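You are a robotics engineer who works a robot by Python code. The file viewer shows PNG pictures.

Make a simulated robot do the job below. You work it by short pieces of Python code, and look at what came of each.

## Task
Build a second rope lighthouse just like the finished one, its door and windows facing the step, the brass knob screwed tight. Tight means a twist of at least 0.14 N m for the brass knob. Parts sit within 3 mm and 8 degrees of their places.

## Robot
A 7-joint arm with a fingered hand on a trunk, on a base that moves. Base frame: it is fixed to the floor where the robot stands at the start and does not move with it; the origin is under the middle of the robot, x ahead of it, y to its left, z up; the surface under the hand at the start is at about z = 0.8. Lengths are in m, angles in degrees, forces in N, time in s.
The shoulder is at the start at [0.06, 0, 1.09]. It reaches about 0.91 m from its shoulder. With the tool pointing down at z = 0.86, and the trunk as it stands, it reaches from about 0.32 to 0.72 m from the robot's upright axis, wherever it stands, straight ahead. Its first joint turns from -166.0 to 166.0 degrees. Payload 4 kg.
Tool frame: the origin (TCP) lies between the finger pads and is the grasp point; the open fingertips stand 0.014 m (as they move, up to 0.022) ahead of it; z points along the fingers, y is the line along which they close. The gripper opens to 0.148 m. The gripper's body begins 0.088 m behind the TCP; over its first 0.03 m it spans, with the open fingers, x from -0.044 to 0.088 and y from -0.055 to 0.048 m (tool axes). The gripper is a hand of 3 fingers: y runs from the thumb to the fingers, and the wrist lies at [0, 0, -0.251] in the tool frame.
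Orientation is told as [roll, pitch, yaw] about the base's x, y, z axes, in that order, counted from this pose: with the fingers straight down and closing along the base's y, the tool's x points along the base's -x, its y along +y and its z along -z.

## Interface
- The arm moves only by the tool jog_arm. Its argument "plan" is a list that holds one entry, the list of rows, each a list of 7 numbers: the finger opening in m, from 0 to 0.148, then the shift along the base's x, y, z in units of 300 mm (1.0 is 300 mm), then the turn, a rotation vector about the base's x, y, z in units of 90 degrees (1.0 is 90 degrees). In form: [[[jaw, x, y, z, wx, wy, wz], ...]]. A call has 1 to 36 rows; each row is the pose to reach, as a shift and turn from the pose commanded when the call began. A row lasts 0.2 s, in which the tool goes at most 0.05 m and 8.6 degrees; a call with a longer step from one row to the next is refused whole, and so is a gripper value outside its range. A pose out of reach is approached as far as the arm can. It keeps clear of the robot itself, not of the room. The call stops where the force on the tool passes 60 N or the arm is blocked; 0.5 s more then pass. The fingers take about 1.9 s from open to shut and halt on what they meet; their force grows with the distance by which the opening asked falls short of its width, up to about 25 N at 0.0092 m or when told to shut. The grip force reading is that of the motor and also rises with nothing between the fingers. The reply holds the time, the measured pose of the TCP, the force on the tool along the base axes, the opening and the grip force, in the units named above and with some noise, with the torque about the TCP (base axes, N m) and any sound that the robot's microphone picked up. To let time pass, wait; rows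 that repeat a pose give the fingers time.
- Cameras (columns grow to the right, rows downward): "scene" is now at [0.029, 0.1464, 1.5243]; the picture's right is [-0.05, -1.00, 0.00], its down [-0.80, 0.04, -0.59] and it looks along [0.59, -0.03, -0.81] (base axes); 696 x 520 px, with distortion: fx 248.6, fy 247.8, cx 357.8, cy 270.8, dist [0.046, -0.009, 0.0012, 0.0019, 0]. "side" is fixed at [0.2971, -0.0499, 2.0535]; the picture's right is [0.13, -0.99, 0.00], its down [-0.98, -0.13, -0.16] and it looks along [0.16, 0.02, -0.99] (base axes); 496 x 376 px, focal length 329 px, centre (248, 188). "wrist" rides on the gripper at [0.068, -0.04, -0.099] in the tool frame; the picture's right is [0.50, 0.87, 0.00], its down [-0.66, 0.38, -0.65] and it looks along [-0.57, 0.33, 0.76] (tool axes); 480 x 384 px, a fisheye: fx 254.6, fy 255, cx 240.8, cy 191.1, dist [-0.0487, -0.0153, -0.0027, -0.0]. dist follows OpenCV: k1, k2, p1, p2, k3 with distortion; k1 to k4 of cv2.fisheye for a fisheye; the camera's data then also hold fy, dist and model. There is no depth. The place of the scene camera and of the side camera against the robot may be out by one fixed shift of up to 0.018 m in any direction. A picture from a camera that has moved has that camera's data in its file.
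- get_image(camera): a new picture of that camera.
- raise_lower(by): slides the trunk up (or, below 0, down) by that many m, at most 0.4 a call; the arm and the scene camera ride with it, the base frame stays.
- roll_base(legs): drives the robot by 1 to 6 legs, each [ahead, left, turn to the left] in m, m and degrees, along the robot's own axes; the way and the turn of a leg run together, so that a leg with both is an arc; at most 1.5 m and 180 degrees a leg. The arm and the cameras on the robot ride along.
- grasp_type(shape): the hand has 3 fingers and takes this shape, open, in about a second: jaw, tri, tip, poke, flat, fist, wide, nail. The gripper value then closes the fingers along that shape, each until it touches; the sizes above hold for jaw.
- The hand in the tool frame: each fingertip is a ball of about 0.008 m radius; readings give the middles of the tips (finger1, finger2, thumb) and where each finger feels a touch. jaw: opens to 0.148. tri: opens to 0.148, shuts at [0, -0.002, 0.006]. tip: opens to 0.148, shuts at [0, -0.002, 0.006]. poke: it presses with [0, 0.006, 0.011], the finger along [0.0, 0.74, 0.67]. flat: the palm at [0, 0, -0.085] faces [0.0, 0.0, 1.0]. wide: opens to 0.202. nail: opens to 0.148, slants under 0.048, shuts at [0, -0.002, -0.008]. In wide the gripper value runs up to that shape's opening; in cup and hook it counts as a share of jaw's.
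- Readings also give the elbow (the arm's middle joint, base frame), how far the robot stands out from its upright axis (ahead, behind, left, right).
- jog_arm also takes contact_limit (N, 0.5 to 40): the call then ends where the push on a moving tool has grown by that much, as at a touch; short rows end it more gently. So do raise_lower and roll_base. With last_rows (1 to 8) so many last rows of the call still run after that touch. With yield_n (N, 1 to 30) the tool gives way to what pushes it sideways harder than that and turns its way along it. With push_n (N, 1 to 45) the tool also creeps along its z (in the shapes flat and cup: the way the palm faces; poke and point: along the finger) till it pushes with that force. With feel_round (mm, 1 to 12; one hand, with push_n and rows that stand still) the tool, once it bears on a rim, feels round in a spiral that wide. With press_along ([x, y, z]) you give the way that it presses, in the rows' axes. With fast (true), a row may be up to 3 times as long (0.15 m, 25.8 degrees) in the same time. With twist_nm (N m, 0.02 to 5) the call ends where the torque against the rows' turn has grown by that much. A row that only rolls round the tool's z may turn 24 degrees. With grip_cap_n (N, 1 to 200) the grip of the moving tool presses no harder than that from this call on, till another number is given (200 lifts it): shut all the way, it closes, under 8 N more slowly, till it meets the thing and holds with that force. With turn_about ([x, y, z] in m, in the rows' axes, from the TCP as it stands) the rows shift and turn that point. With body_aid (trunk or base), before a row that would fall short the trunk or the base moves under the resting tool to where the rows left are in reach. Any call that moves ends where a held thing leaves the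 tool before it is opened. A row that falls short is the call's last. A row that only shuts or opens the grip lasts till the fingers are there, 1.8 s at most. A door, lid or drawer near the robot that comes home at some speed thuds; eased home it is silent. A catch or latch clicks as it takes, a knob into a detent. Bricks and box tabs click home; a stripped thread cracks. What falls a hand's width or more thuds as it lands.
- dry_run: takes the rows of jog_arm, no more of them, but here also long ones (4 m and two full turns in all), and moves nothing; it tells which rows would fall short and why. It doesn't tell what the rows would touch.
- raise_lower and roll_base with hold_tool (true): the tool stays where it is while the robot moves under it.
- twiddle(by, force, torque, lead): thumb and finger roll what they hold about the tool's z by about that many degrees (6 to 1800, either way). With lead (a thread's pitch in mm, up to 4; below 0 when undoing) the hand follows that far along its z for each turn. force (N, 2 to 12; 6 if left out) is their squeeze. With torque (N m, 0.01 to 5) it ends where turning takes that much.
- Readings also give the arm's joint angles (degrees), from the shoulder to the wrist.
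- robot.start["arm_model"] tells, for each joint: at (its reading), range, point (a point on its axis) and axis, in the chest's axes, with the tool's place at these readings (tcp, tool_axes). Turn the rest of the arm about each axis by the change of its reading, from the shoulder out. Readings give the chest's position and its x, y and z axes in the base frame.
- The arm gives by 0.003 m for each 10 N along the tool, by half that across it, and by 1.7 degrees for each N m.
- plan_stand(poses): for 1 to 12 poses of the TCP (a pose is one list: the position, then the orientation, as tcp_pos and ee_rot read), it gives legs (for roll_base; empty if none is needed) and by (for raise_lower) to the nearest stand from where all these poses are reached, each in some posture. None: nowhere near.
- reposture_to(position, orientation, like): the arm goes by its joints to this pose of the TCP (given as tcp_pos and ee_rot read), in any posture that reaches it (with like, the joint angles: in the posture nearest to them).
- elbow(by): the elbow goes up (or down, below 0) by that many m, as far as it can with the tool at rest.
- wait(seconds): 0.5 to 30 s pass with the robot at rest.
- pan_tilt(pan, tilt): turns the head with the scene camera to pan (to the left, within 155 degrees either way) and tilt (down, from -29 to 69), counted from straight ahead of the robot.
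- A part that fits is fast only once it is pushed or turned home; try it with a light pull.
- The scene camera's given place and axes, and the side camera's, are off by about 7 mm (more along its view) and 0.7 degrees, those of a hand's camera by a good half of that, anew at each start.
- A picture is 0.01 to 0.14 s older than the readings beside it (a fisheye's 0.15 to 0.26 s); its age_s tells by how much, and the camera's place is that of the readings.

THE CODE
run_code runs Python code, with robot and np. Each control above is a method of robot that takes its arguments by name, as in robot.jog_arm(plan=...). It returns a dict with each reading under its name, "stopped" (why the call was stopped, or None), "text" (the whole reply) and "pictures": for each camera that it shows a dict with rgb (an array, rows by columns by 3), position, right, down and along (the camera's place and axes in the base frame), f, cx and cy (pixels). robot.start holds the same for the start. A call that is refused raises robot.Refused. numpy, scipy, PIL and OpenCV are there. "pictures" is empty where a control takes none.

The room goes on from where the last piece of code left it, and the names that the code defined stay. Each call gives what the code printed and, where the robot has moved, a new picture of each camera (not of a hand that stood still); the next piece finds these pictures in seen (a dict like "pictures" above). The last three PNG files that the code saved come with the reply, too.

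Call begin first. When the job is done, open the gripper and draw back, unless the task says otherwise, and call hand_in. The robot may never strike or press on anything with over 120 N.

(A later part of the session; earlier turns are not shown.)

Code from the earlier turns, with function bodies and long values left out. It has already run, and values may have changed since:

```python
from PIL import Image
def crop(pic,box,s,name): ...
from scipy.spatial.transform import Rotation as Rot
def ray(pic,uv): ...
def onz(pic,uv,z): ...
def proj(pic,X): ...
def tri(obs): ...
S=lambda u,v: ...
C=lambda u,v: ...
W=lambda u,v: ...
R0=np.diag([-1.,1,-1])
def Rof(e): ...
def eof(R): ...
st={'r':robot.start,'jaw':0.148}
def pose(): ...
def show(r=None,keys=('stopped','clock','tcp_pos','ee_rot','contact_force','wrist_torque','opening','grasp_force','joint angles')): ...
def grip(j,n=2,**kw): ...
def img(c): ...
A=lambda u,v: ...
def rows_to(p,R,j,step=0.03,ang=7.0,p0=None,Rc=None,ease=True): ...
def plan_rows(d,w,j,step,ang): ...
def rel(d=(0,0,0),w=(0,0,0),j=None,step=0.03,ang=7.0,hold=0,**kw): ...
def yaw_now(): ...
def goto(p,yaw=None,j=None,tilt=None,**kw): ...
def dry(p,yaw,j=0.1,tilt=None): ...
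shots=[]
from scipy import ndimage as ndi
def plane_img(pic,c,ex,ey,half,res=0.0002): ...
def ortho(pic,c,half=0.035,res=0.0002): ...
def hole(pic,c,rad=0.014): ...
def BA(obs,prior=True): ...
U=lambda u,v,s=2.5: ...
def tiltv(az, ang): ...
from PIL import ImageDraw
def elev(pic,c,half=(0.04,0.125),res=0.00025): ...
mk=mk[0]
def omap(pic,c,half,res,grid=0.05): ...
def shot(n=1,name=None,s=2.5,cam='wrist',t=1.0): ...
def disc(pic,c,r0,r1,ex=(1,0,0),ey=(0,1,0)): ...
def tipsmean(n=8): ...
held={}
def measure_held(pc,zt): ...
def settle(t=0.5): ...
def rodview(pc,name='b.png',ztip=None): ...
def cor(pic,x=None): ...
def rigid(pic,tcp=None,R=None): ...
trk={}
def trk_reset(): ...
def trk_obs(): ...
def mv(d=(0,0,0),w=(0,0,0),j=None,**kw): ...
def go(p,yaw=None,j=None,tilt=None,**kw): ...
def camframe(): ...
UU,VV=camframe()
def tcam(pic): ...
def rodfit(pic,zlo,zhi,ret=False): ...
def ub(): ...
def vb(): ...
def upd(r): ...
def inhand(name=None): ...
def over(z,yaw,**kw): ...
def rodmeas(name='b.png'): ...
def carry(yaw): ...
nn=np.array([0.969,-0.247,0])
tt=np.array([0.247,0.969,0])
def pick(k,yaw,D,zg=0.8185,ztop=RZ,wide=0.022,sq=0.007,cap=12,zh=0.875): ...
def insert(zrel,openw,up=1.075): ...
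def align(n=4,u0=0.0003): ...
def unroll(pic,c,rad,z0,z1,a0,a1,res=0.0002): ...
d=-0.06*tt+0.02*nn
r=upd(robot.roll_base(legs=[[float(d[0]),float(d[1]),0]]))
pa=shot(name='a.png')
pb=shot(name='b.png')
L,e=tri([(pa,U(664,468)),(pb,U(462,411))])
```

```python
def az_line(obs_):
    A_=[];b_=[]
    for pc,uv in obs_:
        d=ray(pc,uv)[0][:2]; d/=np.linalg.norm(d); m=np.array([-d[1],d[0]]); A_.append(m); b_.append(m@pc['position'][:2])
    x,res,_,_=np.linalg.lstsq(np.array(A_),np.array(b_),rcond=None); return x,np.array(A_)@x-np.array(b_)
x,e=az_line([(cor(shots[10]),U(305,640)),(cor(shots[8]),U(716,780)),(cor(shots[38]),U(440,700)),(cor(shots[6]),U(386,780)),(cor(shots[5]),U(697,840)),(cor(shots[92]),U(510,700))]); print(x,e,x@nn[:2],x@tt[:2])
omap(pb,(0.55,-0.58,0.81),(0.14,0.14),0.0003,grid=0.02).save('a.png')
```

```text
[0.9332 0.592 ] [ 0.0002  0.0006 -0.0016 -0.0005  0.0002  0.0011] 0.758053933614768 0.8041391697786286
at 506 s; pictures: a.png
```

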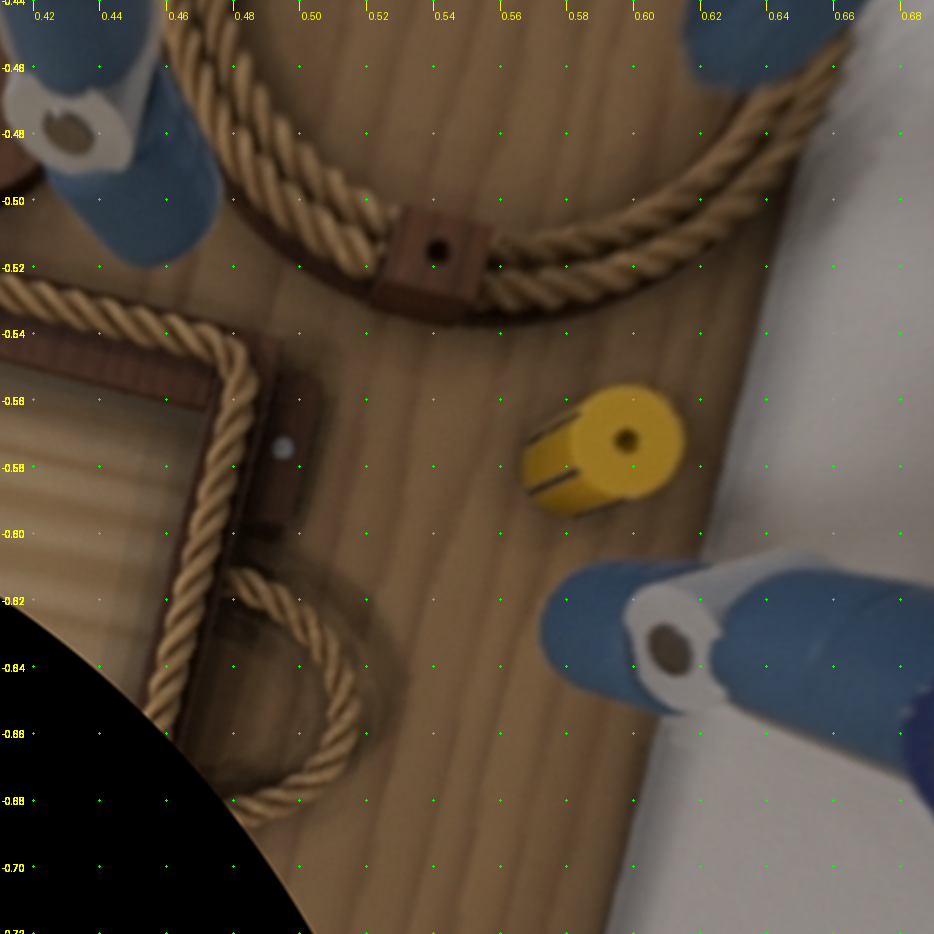

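```python
def on_finger_plane(s,uv,az,off=0):
    pc=tcam(s); d=ray(pc,uv)[0]; e=np.array([np.cos(np.radians(az)),np.sin(np.radians(az)),0]); m=np.array([-e[1],e[0],0])
    if m@pc['position']<0: m=-m
    t=(off-m@pc['position'])/(m@d); X=pc['position']+t*d; return round(X@e,4),round(X[2],4)
for i,pp in ((43,[(250,440),(430,380)]),(94,[(175,432),(328,340)])):
    print(i,[on_finger_plane(shots[i],U(*p),270,0.012) for p in pp])
print('outer',on_finger_plane(shots[43],U(172,560),270,0),on_finger_plane(shots[43],U(187,440),270,0.012),on_finger_plane(shots[43],U(190,810),270,0))
print('inner',on_finger_plane(shots[43],U(518,365),270,0),on_finger_plane(shots[43],U(352,800),270,0))
```

```text
43 [(np.float64(0.0558), np.float64(-0.0463)), (np.float64(0.0375), np.float64(-0.0197))]
94 [(np.float64(0.0649), np.float64(-0.0505)), (np.float64(0.0546), np.float64(-0.0212))]
outer (np.float64(0.0603), np.float64(-0.0591)) (np.float64(0.0628), np.float64(-0.0507)) (np.float64(0.0477), np.float64(-0.0874))
inner (np.float64(0.0211), np.float64(0.0159)) (np.float64(0.0308), np.float64(-0.0789))
at 506 s; pictures: none, as the robot has not moved
```

```python
tv=tiltv(-14.3,10); zt_=Rot.from_rotvec(np.radians(tv)).as_matrix()@np.array([0,0,-1.]); print(zt_)
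G=np.array([L[0],L[1],0.817])-0.0055*zt_
print(dry(G,16,0.048,tv))
go(G-0.07*zt_-0.02*nn,16,j=0.048,tilt=tv); show()
r=go(G-0.04*zt_,16,tilt=tv,step=0.005,contact_limit=2.5); show(r)
pc=shot(name='a.png')
def rhole(pic,c,r=0.006,ch=None):
    im,X=ortho(pic,c,0.012,0.0001); g=im.astype(float).mean(2) if ch is None else im[...,ch].astype(float)
    n=g.shape[0]; yy,xx=np.mgrid[:n,:n]; rr=np.hypot(xx-n//2,yy-n//2)*0.0001
    gs=ndi.gaussian_filter(g,12); gs[rr>r]=999; i,j=np.unravel_index(gs.argmin(),g.shape); r2=np.hypot(xx-j,yy-i)*0.0001
    lo=np.percentile(g[r2<0.003],70); hi=np.median(g[(r2>0.005)&(r2<0.006)]); lab,_=ndi.label((g<(lo+hi)/2)&(r2<0.006)); m=lab==lab[i,j]
    return X[m].mean(0),2*np.sqrt(m.sum()/np.pi)*0.0001
print(rhole(pc,L))
```

```text
[ 0.1683 -0.0429 -0.9848]
every row is in reach
fingertips at the last pose, as now bent (base frame): [[0.536, -0.565, 0.807], [0.623, -0.539, 0.821], [0.601, -0.628, 0.82]]
stopped=None; clock=506.9; tcp_pos=[0.5541, -0.5709, 0.8904]; ee_rot=[-5.0, -8.6, 16.4]; contact_force=[0.5, 1.0, -0.2]; wrist_torque=[-0.02, 0.01, -0.02]; opening=0.0545; grasp_force=2.0; joint angles=[15.0, 46.8, 1.2, 78.9, -1.3, 44.4, -119.5]
stopped=None; clock=509.5; tcp_pos=[0.5802, -0.5747, 0.8622]; ee_rot=[-5.1, -8.7, 16.4]; contact_force=[-0.1, -0.3, 0.2]; wrist_torque=[0.0, 0.01, 0.01]; opening=0.047; grasp_force=0.0; joint angles=[15.0, 53.7, 1.4, 71.0, -1.6, 45.4, -119.4]
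shot 95 [ 0.58   -0.5746  0.862 ] [-5.1 -8.7 16.4]
(array([ 0.5876, -0.5759,  0.8253]), np.float64(0.006949386730626289))
at 510 s; pictures: scene, wrist, side, a.png
```

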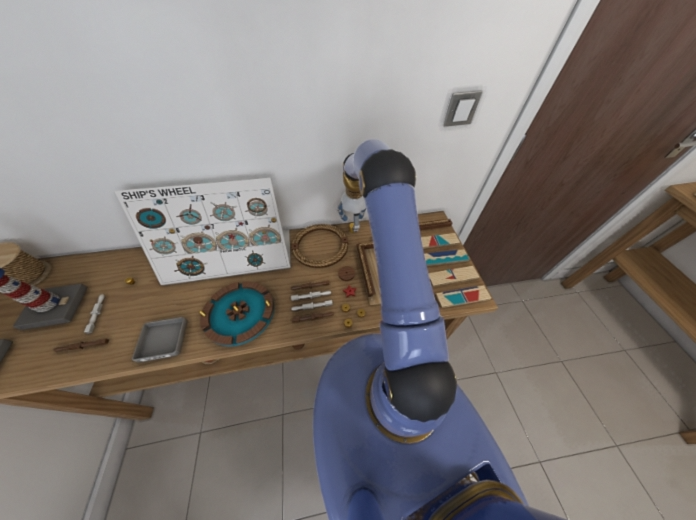

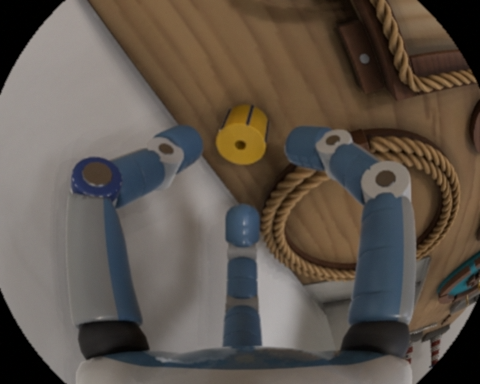

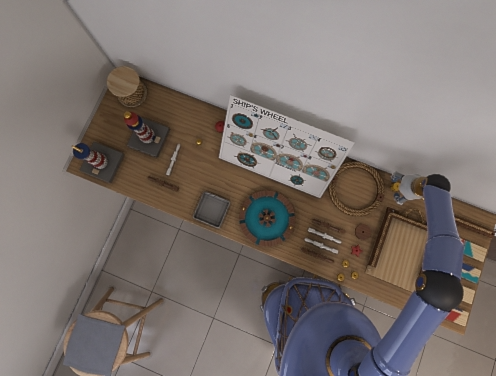

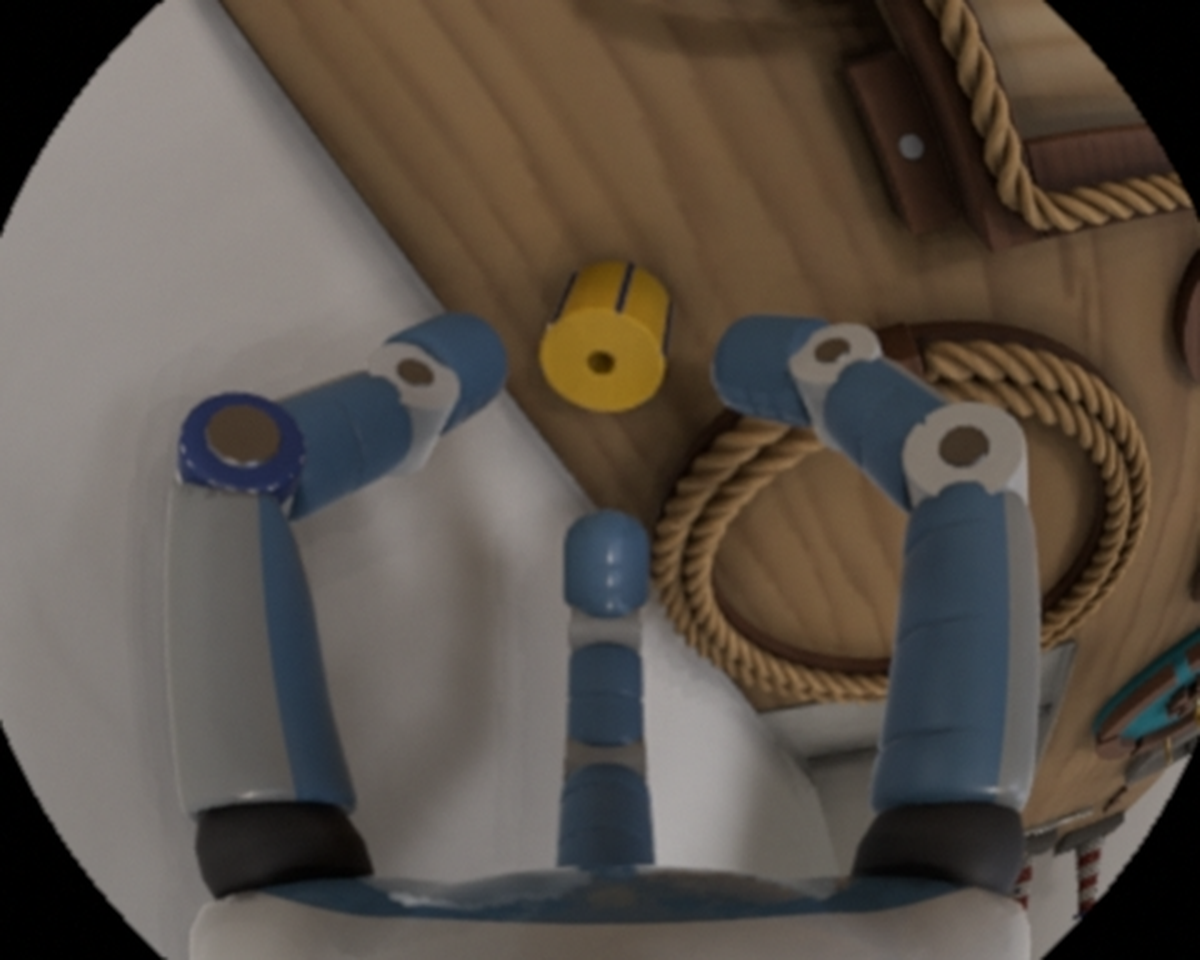

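```python
G=np.array([0.5876,-0.5764,0.817])-0.0055*zt_
r=go(G,16,tilt=tv,step=0.003,contact_limit=2.5); show(r)
if not r['stopped']:
    r=grip(0.024,6,grip_cap_n=3); show(r); print(r.get('touch')); shot(name='a.png')
    r=mv((-0.024,-0.012,0),step=0.002,contact_limit=3); show(r); shot(name='b.png')
    grip(0.048,4); mv(-0.035*zt_,step=0.006); pc=shot(name='c.png')
    L2,dd=rhole(pc,np.array([0.5636,-0.5884,0.8255])); print(L2,dd)
```

```text
stopped=None; clock=514.1; tcp_pos=[0.5863, -0.576, 0.8214]; ee_rot=[-5.1, -8.7, 16.4]; contact_force=[-0.2, -0.2, 0.5]; wrist_torque=[0.04, 0.01, 0.02]; opening=0.047; grasp_force=0.0; joint angles=[15.0, 58.9, 1.6, 68.3, -2.0, 42.8, -119.0]
stopped=None; clock=516.1; tcp_pos=[0.5862, -0.5762, 0.8217]; ee_rot=[-5.1, -8.7, 16.4]; contact_force=[-0.4, 0.0, 0.1]; wrist_torque=[-0.02, -0.01, -0.02]; opening=0.0297; grasp_force=3.2; joint angles=[15.0, 58.9, 1.6, 68.3, -2.0, 42.8, -119.0]
[[0.0126, 0.0068, 0.006], [-0.0129, 0.0076, 0.0055], [0.0006, -0.0157, 0.005]]
shot 96 [ 0.5862 -0.5762  0.8217] [-5.1 -8.7 16.4]
stopped=None; clock=520.8; tcp_pos=[0.5631, -0.5878, 0.8227]; ee_rot=[-5.1, -8.7, 16.4]; contact_force=[-0.2, -0.3, 0.0]; wrist_torque=[-0.01, -0.01, -0.01]; opening=0.0295; grasp_force=3.7; joint angles=[16.1, 55.5, 0.4, 75.4, 0.0, 39.1, -122.0]
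shot 97 [ 0.5632 -0.5878  0.8226] [-5.1 -8.7 16.4]
shot 98 [ 0.556  -0.5874  0.856 ] [-5.1 -8.6 16.4]
[ 0.5631 -0.5878  0.8255] 0.0069484705897310504
at 527 s; pictures: scene, wrist, side, a.png, b.png, c.png
```

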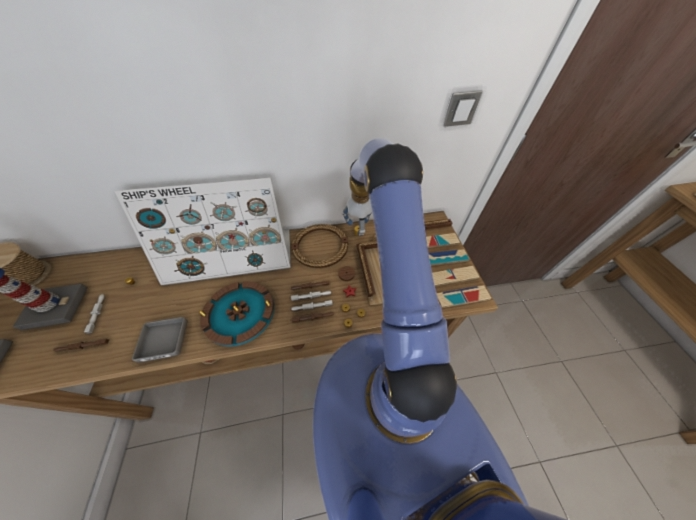

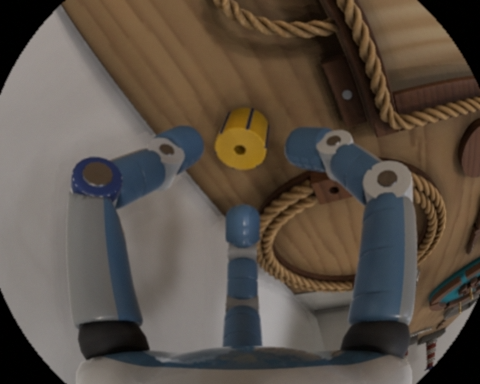

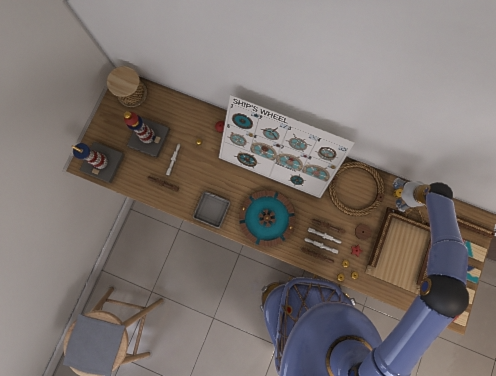

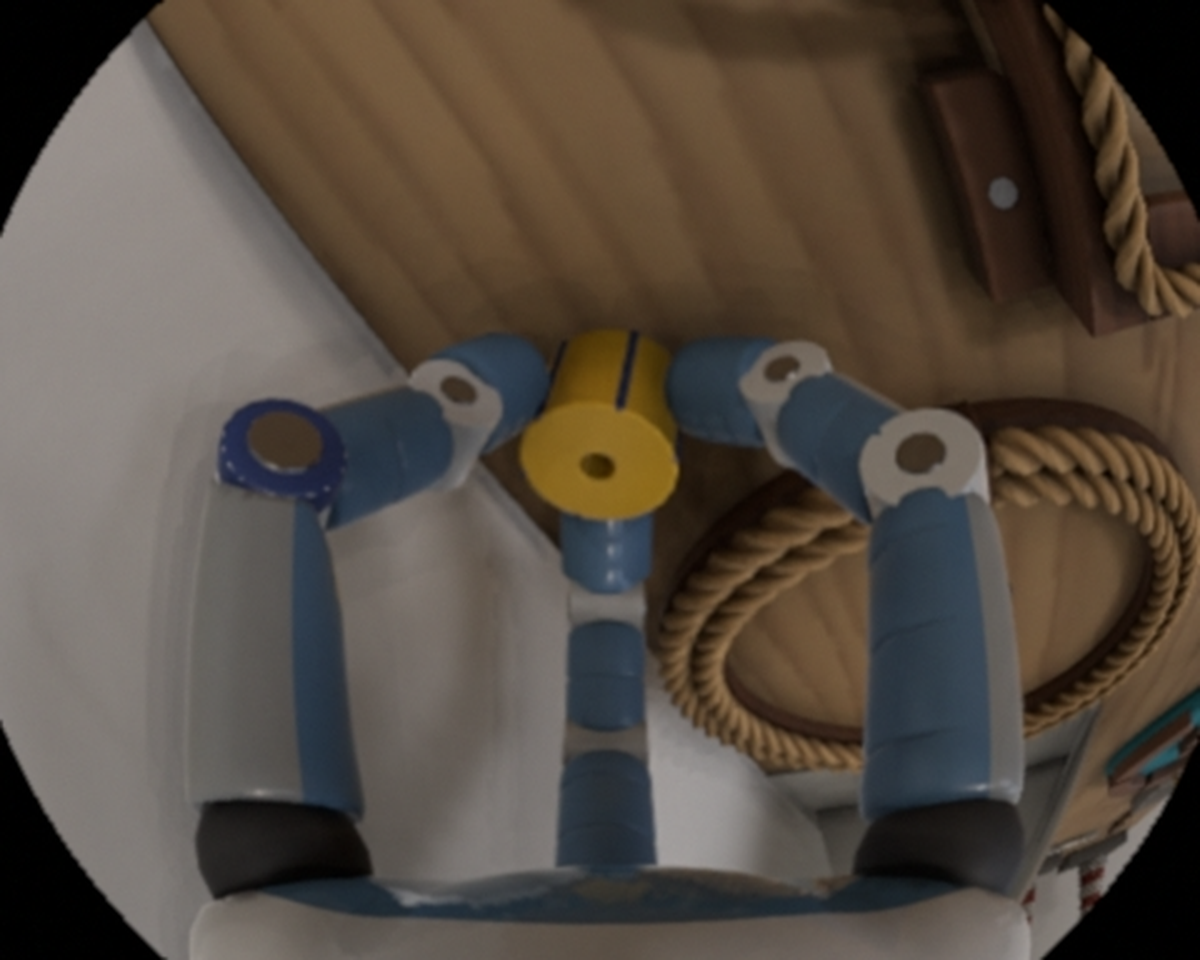

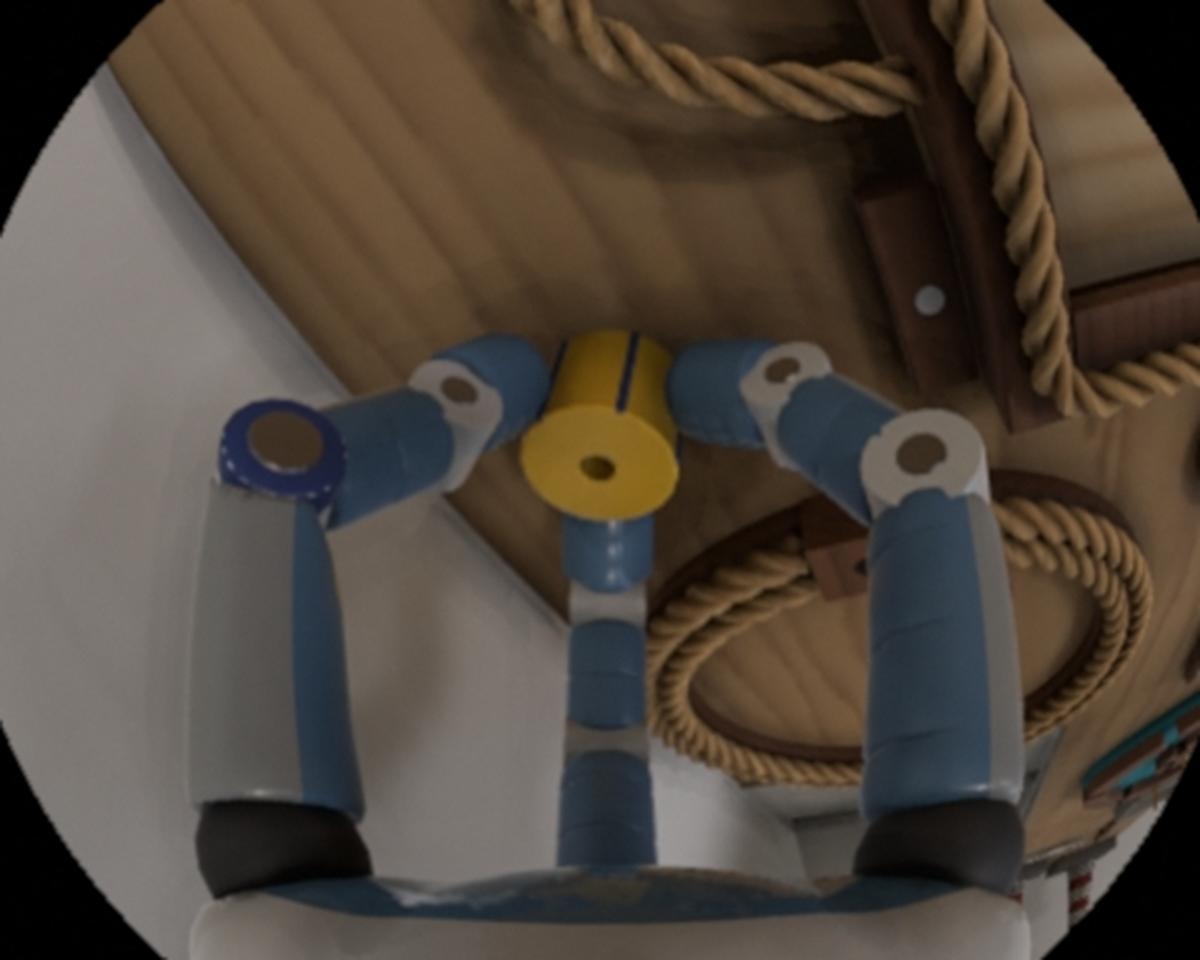

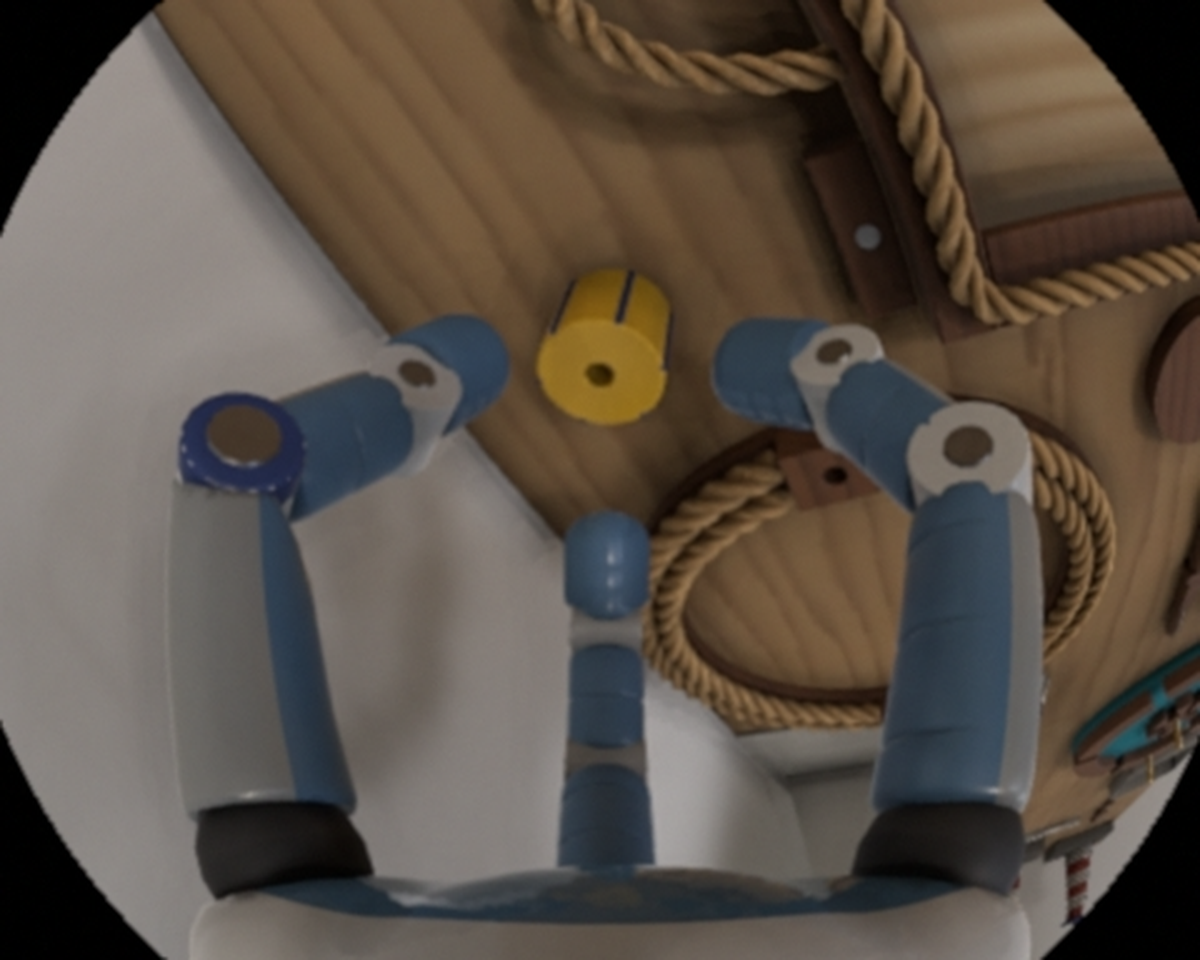

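```python
r=go((L2[0],L2[1],0.856),16,j=0.045,step=0.004,ang=1.5,contact_limit=2.5); show(r)
pc=shot(); L2,dd=rhole(rigid(shots[-1],trk['p'],trk['R']),L2); print(L2)
r=go((L2[0],L2[1],0.8195),16,step=0.004,contact_limit=2.5); show(r)
if not r['stopped']:
    pc=shot(); print(rhole(rigid(shots[-1],trk['p'],trk['R']),L2)[0]-trk['p'])
    held['zt']=-(0.8255-trk['p'][2])
    r=grip(0.023,5,grip_cap_n=10); show(r); print(r.get('touch'))
    def inhand_round(name=None,**kw):
        shot(t=0.6,name=name); pc=rigid(shots[-1],(0,0,0),Rof([0,0,0]))
        cen,dd=rhole(pc,np.array([0,0,-held['zt']]),**kw); held['off']=R0.T@cen
        print('in hand: u,v (mm)',round(held['off']@UU*1000,2),round(held['off']@VV*1000,2),'dia',round(dd*1000,2)); return pc,cen
    inhand_round(); mv((0,0,0.04),step=0.008); pc,cen=inhand_round('a.png'); print(tipsmean(4))
    Image.fromarray(unroll(pc,cen,0.016,cen[2]-0.03,cen[2]+0.003,120,300)).resize((900,330)).save('b.png')
    go((0.47,-0.55,0.95),16); go((0.31,-0.47,1.08),0); show()
```

```text
stopped=None; clock=528.7; tcp_pos=[0.5631, -0.5877, 0.8548]; ee_rot=[-0.1, 0.1, 16.0]; contact_force=[-0.1, 0.2, -0.1]; wrist_torque=[0.0, 0.0, 0.0]; opening=0.0429; grasp_force=0.0; joint angles=[15.9, 59.8, 0.5, 59.0, -0.7, 61.1, -121.4]
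shot 99 [ 0.5628 -0.5878  0.855 ] [-0.2  0.  16. ]
[ 0.5635 -0.5882  0.8255]
stopped=None; clock=532.3; tcp_pos=[0.5638, -0.5877, 0.8201]; ee_rot=[-0.1, 0.0, 16.0]; contact_force=[-0.8, -0.4, 0.3]; wrist_torque=[0.04, -0.02, 0.01]; opening=0.0429; grasp_force=0.0; joint angles=[16.0, 63.4, 0.7, 58.5, -0.9, 58.0, -121.2]
shot 100 [ 0.5638 -0.5877  0.8202] [-0.2  0.  16. ]
[-0.0004 -0.      0.0059]
stopped=None; clock=535.1; tcp_pos=[0.5638, -0.5877, 0.8201]; ee_rot=[-0.2, 0.0, 16.0]; contact_force=[-0.5, 0.4, -0.2]; wrist_torque=[-0.01, -0.03, 0.02]; opening=0.026; grasp_force=10.0; joint angles=[16.0, 63.4, 0.7, 58.6, -0.9, 57.9, -121.2]
[[0.0134, 0.0067, 0.005], [-0.0132, 0.0076, 0.0057], [0.0002, -0.0136, 0.0062]]
shot 101 [ 0.5638 -0.5877  0.8201] [-0.2  0.  16. ]
in hand: u,v (mm) 1.75 1.48 dia 7.11
shot 102 [ 0.5637 -0.5877  0.8593] [-0.2  0.  16. ]
in hand: u,v (mm) 2.25 1.6 dia 7.08
(array([[ 0.0177,  0.0099,  0.0049],
       [-0.0179,  0.0109,  0.0063],
       [ 0.    , -0.0189,  0.0049]]), array([-0.0004,  0.0012]), np.float64(0.020063257633011422))
stopped=None; clock=544.5; tcp_pos=[0.3112, -0.4702, 1.081]; ee_rot=[0.1, -0.3, 0.0]; contact_force=[-0.2, -0.6, 0.4]; wrist_torque=[0.0, 0.03, 0.01]; opening=0.0266; grasp_force=9.3; joint angles=[10.5, -1.5, 2.3, 115.7, 0.1, 65.7, -98.2]
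at 545 s; pictures: scene, wrist, side, a.png, b.png
```

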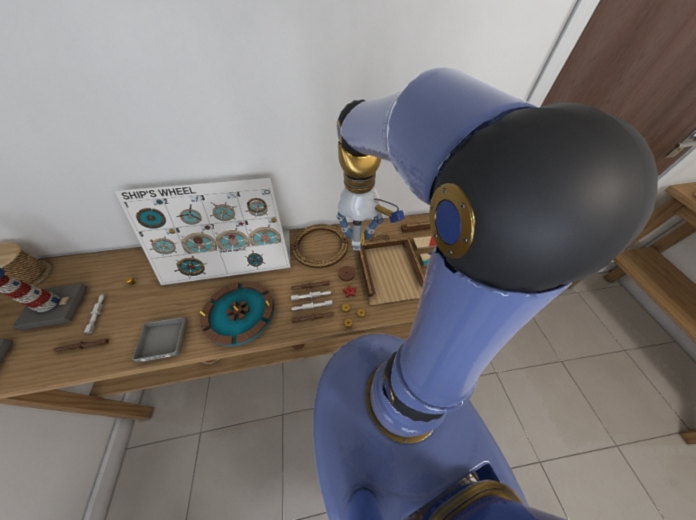

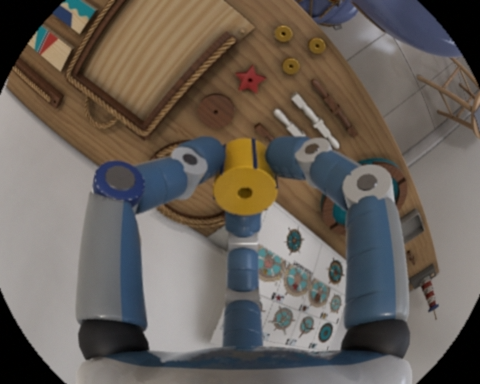

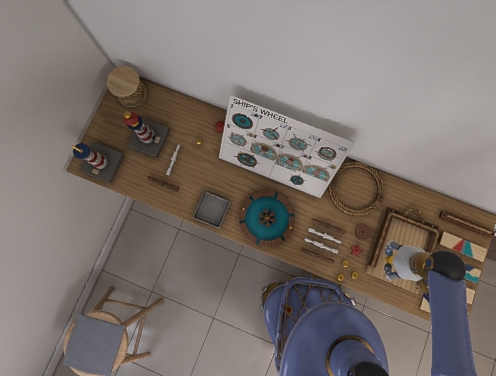

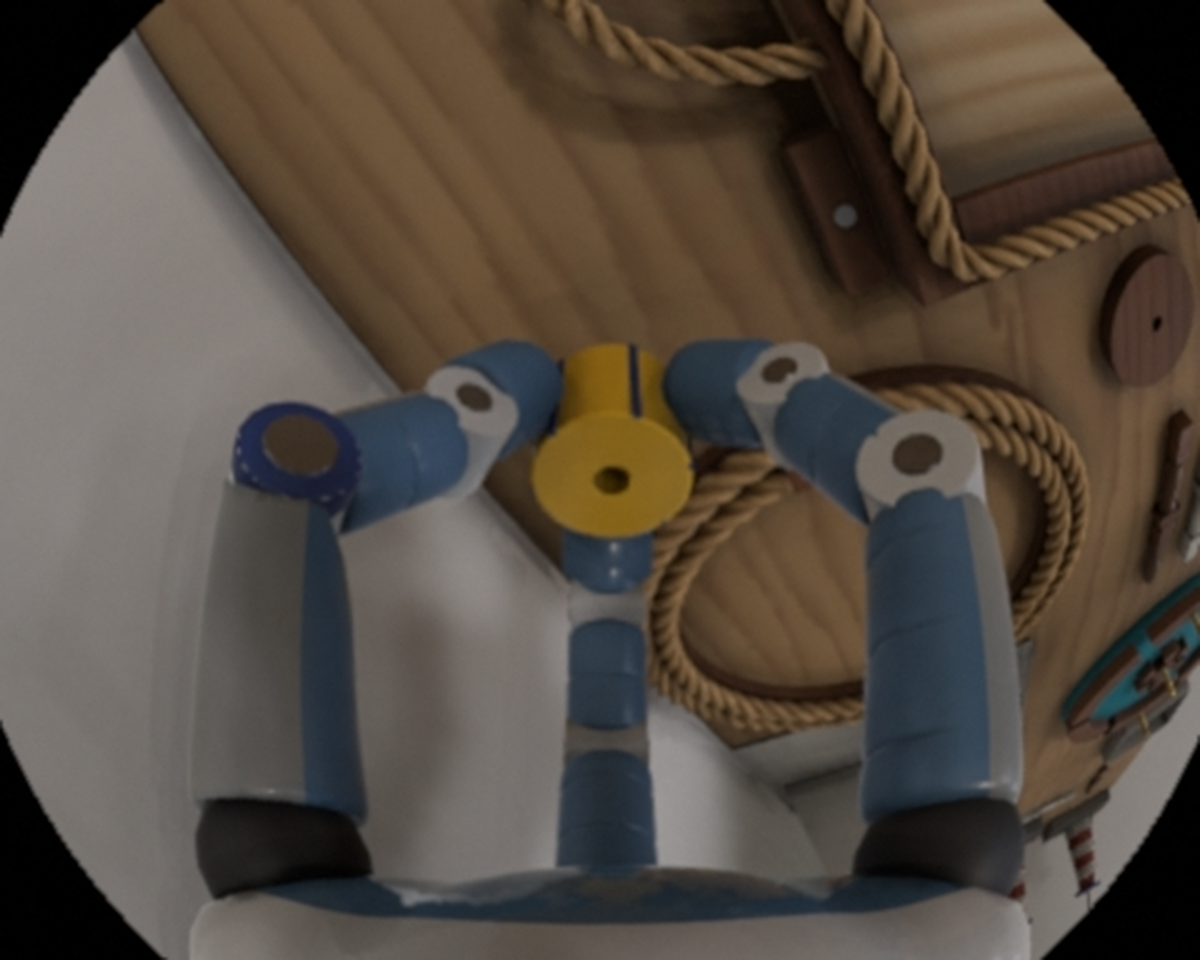

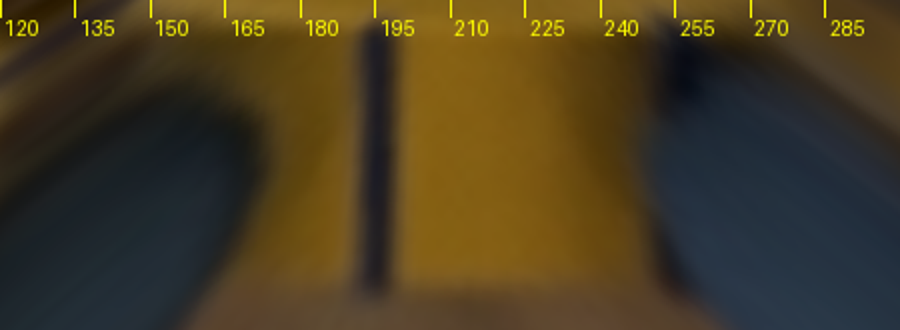

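```python
inhand_round()
x,y,h=st['r']['robot x, y, heading']
r=upd(robot.roll_base(legs=[[0.072-x,0.175-y,-h]])); show(r,('stopped','tcp_pos','ee_rot','robot x, y, heading','opening','grasp_force')); settle(); trk_reset()
upd(robot.pan_tilt(pan=20,tilt=55))
pc,cen=inhand_round('a.png')
Image.fromarray(unroll(pc,cen,0.016,cen[2]-0.03,cen[2]+0.003,120,300)).resize((900,330)).save('b.png')
```

```text
shot 103 [ 0.3112 -0.4705  1.0807] [ 0.2 -0.2  0. ]
in hand: u,v (mm) 2.79 1.7 dia 7.08
stopped=None; tcp_pos=[0.4695, 0.1208, 1.0794]; ee_rot=[0.1, -0.2, -0.1]; robot x, y, heading=[0.0755, 0.1703, -0.1]; opening=0.027; grasp_force=10.4
shot 104 [0.4695 0.1207 1.0794] [ 0.1 -0.2 -0.1]
in hand: u,v (mm) 2.39 1.61 dia 7.03
at 552 s; pictures: scene, wrist, side, a.png, b.png
```

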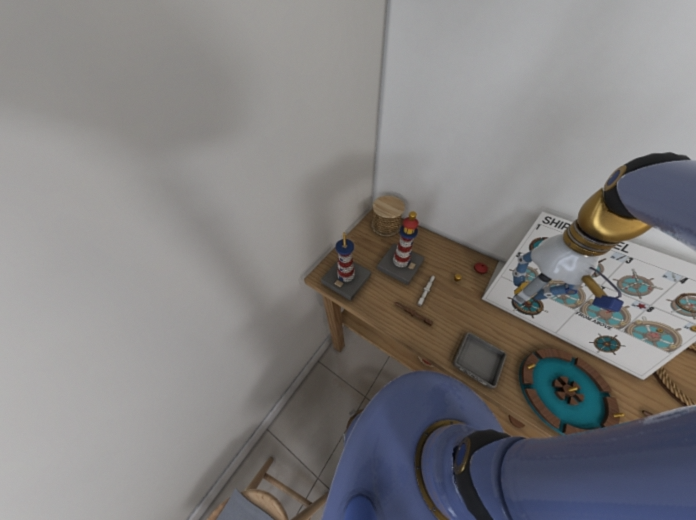

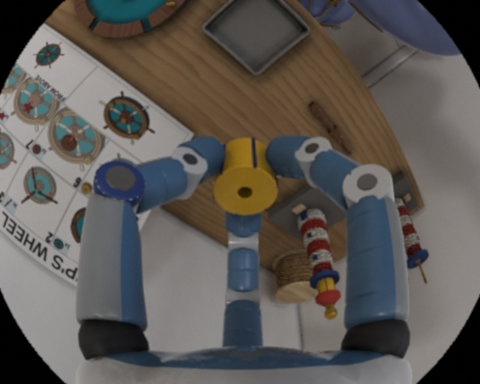

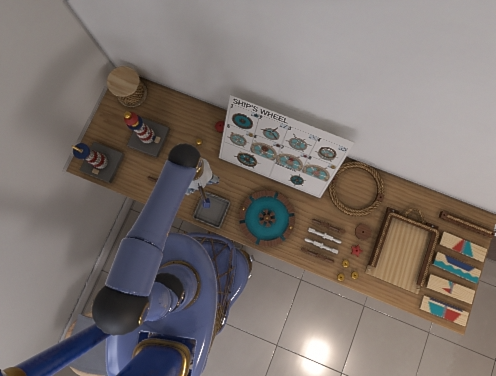

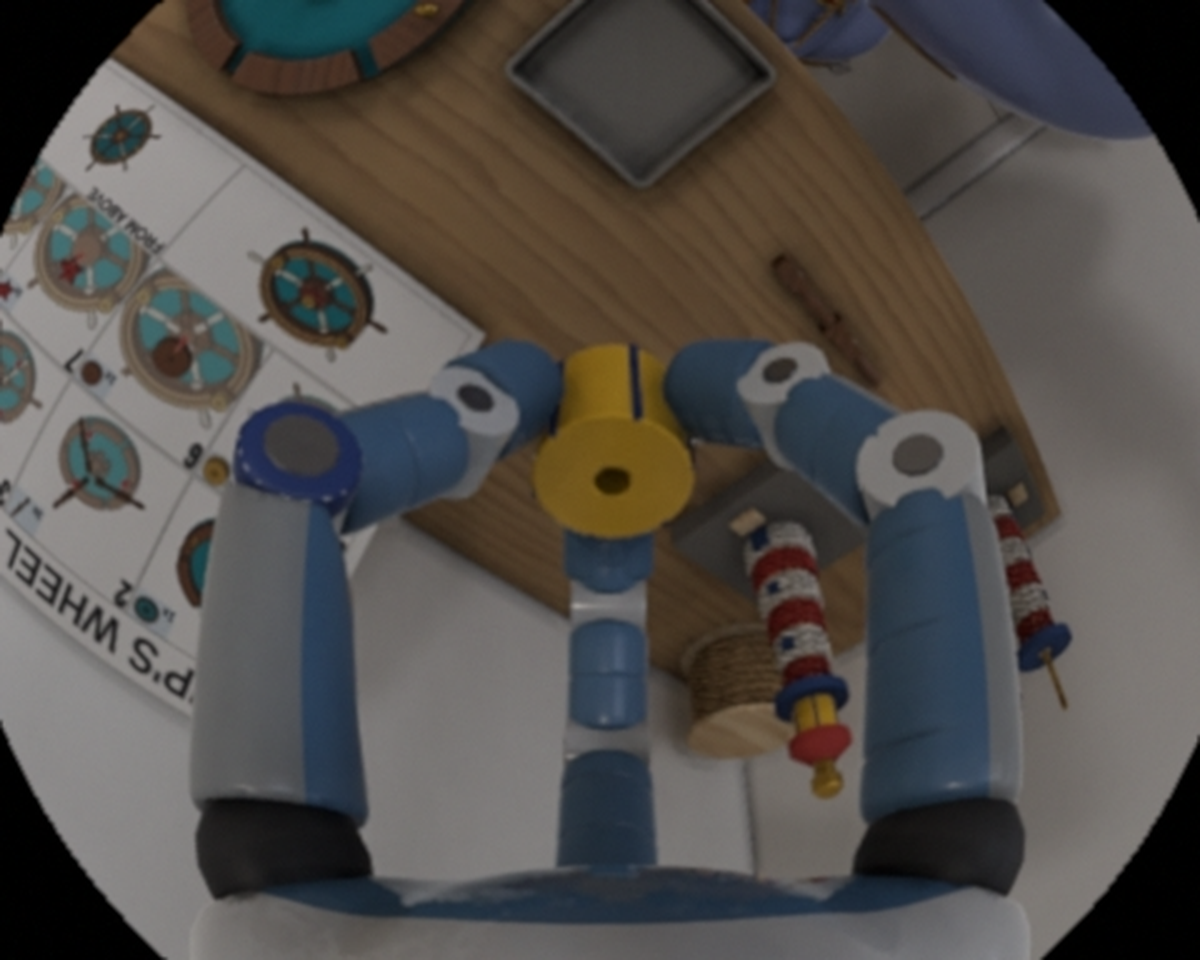

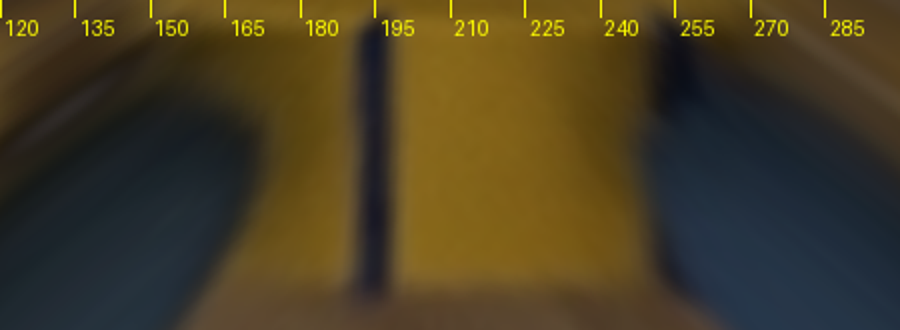

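```python
POST=np.array([0.5305,0.5537])
go((0.48,0.38,1.11),1.2); over(1.11,1.2); over(1.09,1.2,step=0.01)
pc,cen=inhand_round('a.png')
def tipview(name='b.png'):
    s=shots[-1]; pc=rigid(s,trk['p'],trk['R']); ims=[]
    h=trk['p']+trk['R']@held['off']
    for z,r_ in ((1.031,0.003),(0.9788,0.027)):
        res=0.00005 if r_<0.01 else 0.0001; half=res*300
        im,X=plane_img(pc,(h[0],h[1],z),vb()*[1,1,0],ub()*[1,1,0],half,res); I=Image.fromarray(im); d=ImageDraw.Draw(I); k=r_/res
        d.ellipse([300-k,300-k,300+k,300+k],outline=(0,255,0)); d.line([(295,300),(305,300)],fill=(0,255,0)); d.line([(300,295),(300,305)],fill=(0,255,0)); ims.append(np.array(I)[:600,:600])
    Image.fromarray(np.hstack(ims)).save(name); print('hole at',h,'(picture: right=+v, up=+u)')
tipview()
s0=robot.start['pictures']['side']['rgb'].astype(float); s1=img('side')['rgb'].astype(float)
Image.fromarray(np.vstack([s0[60:330],s1[60:330],np.clip(np.abs(s1*s0.mean()/s1.mean()-s0)*4,0,255)[60:330]]).astype(np.uint8)).resize((992,1620)).save('c.png')
```

```text
shot 105 [0.5293 0.5508 1.0895] [-0.1  0.2  1. ]
in hand: u,v (mm) 3.08 1.58 dia 6.95
hole at [0.5311 0.554  1.0957] (picture: right=+v, up=+u)
at 558 s; pictures: scene, wrist, side, a.png, b.png, c.png
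```

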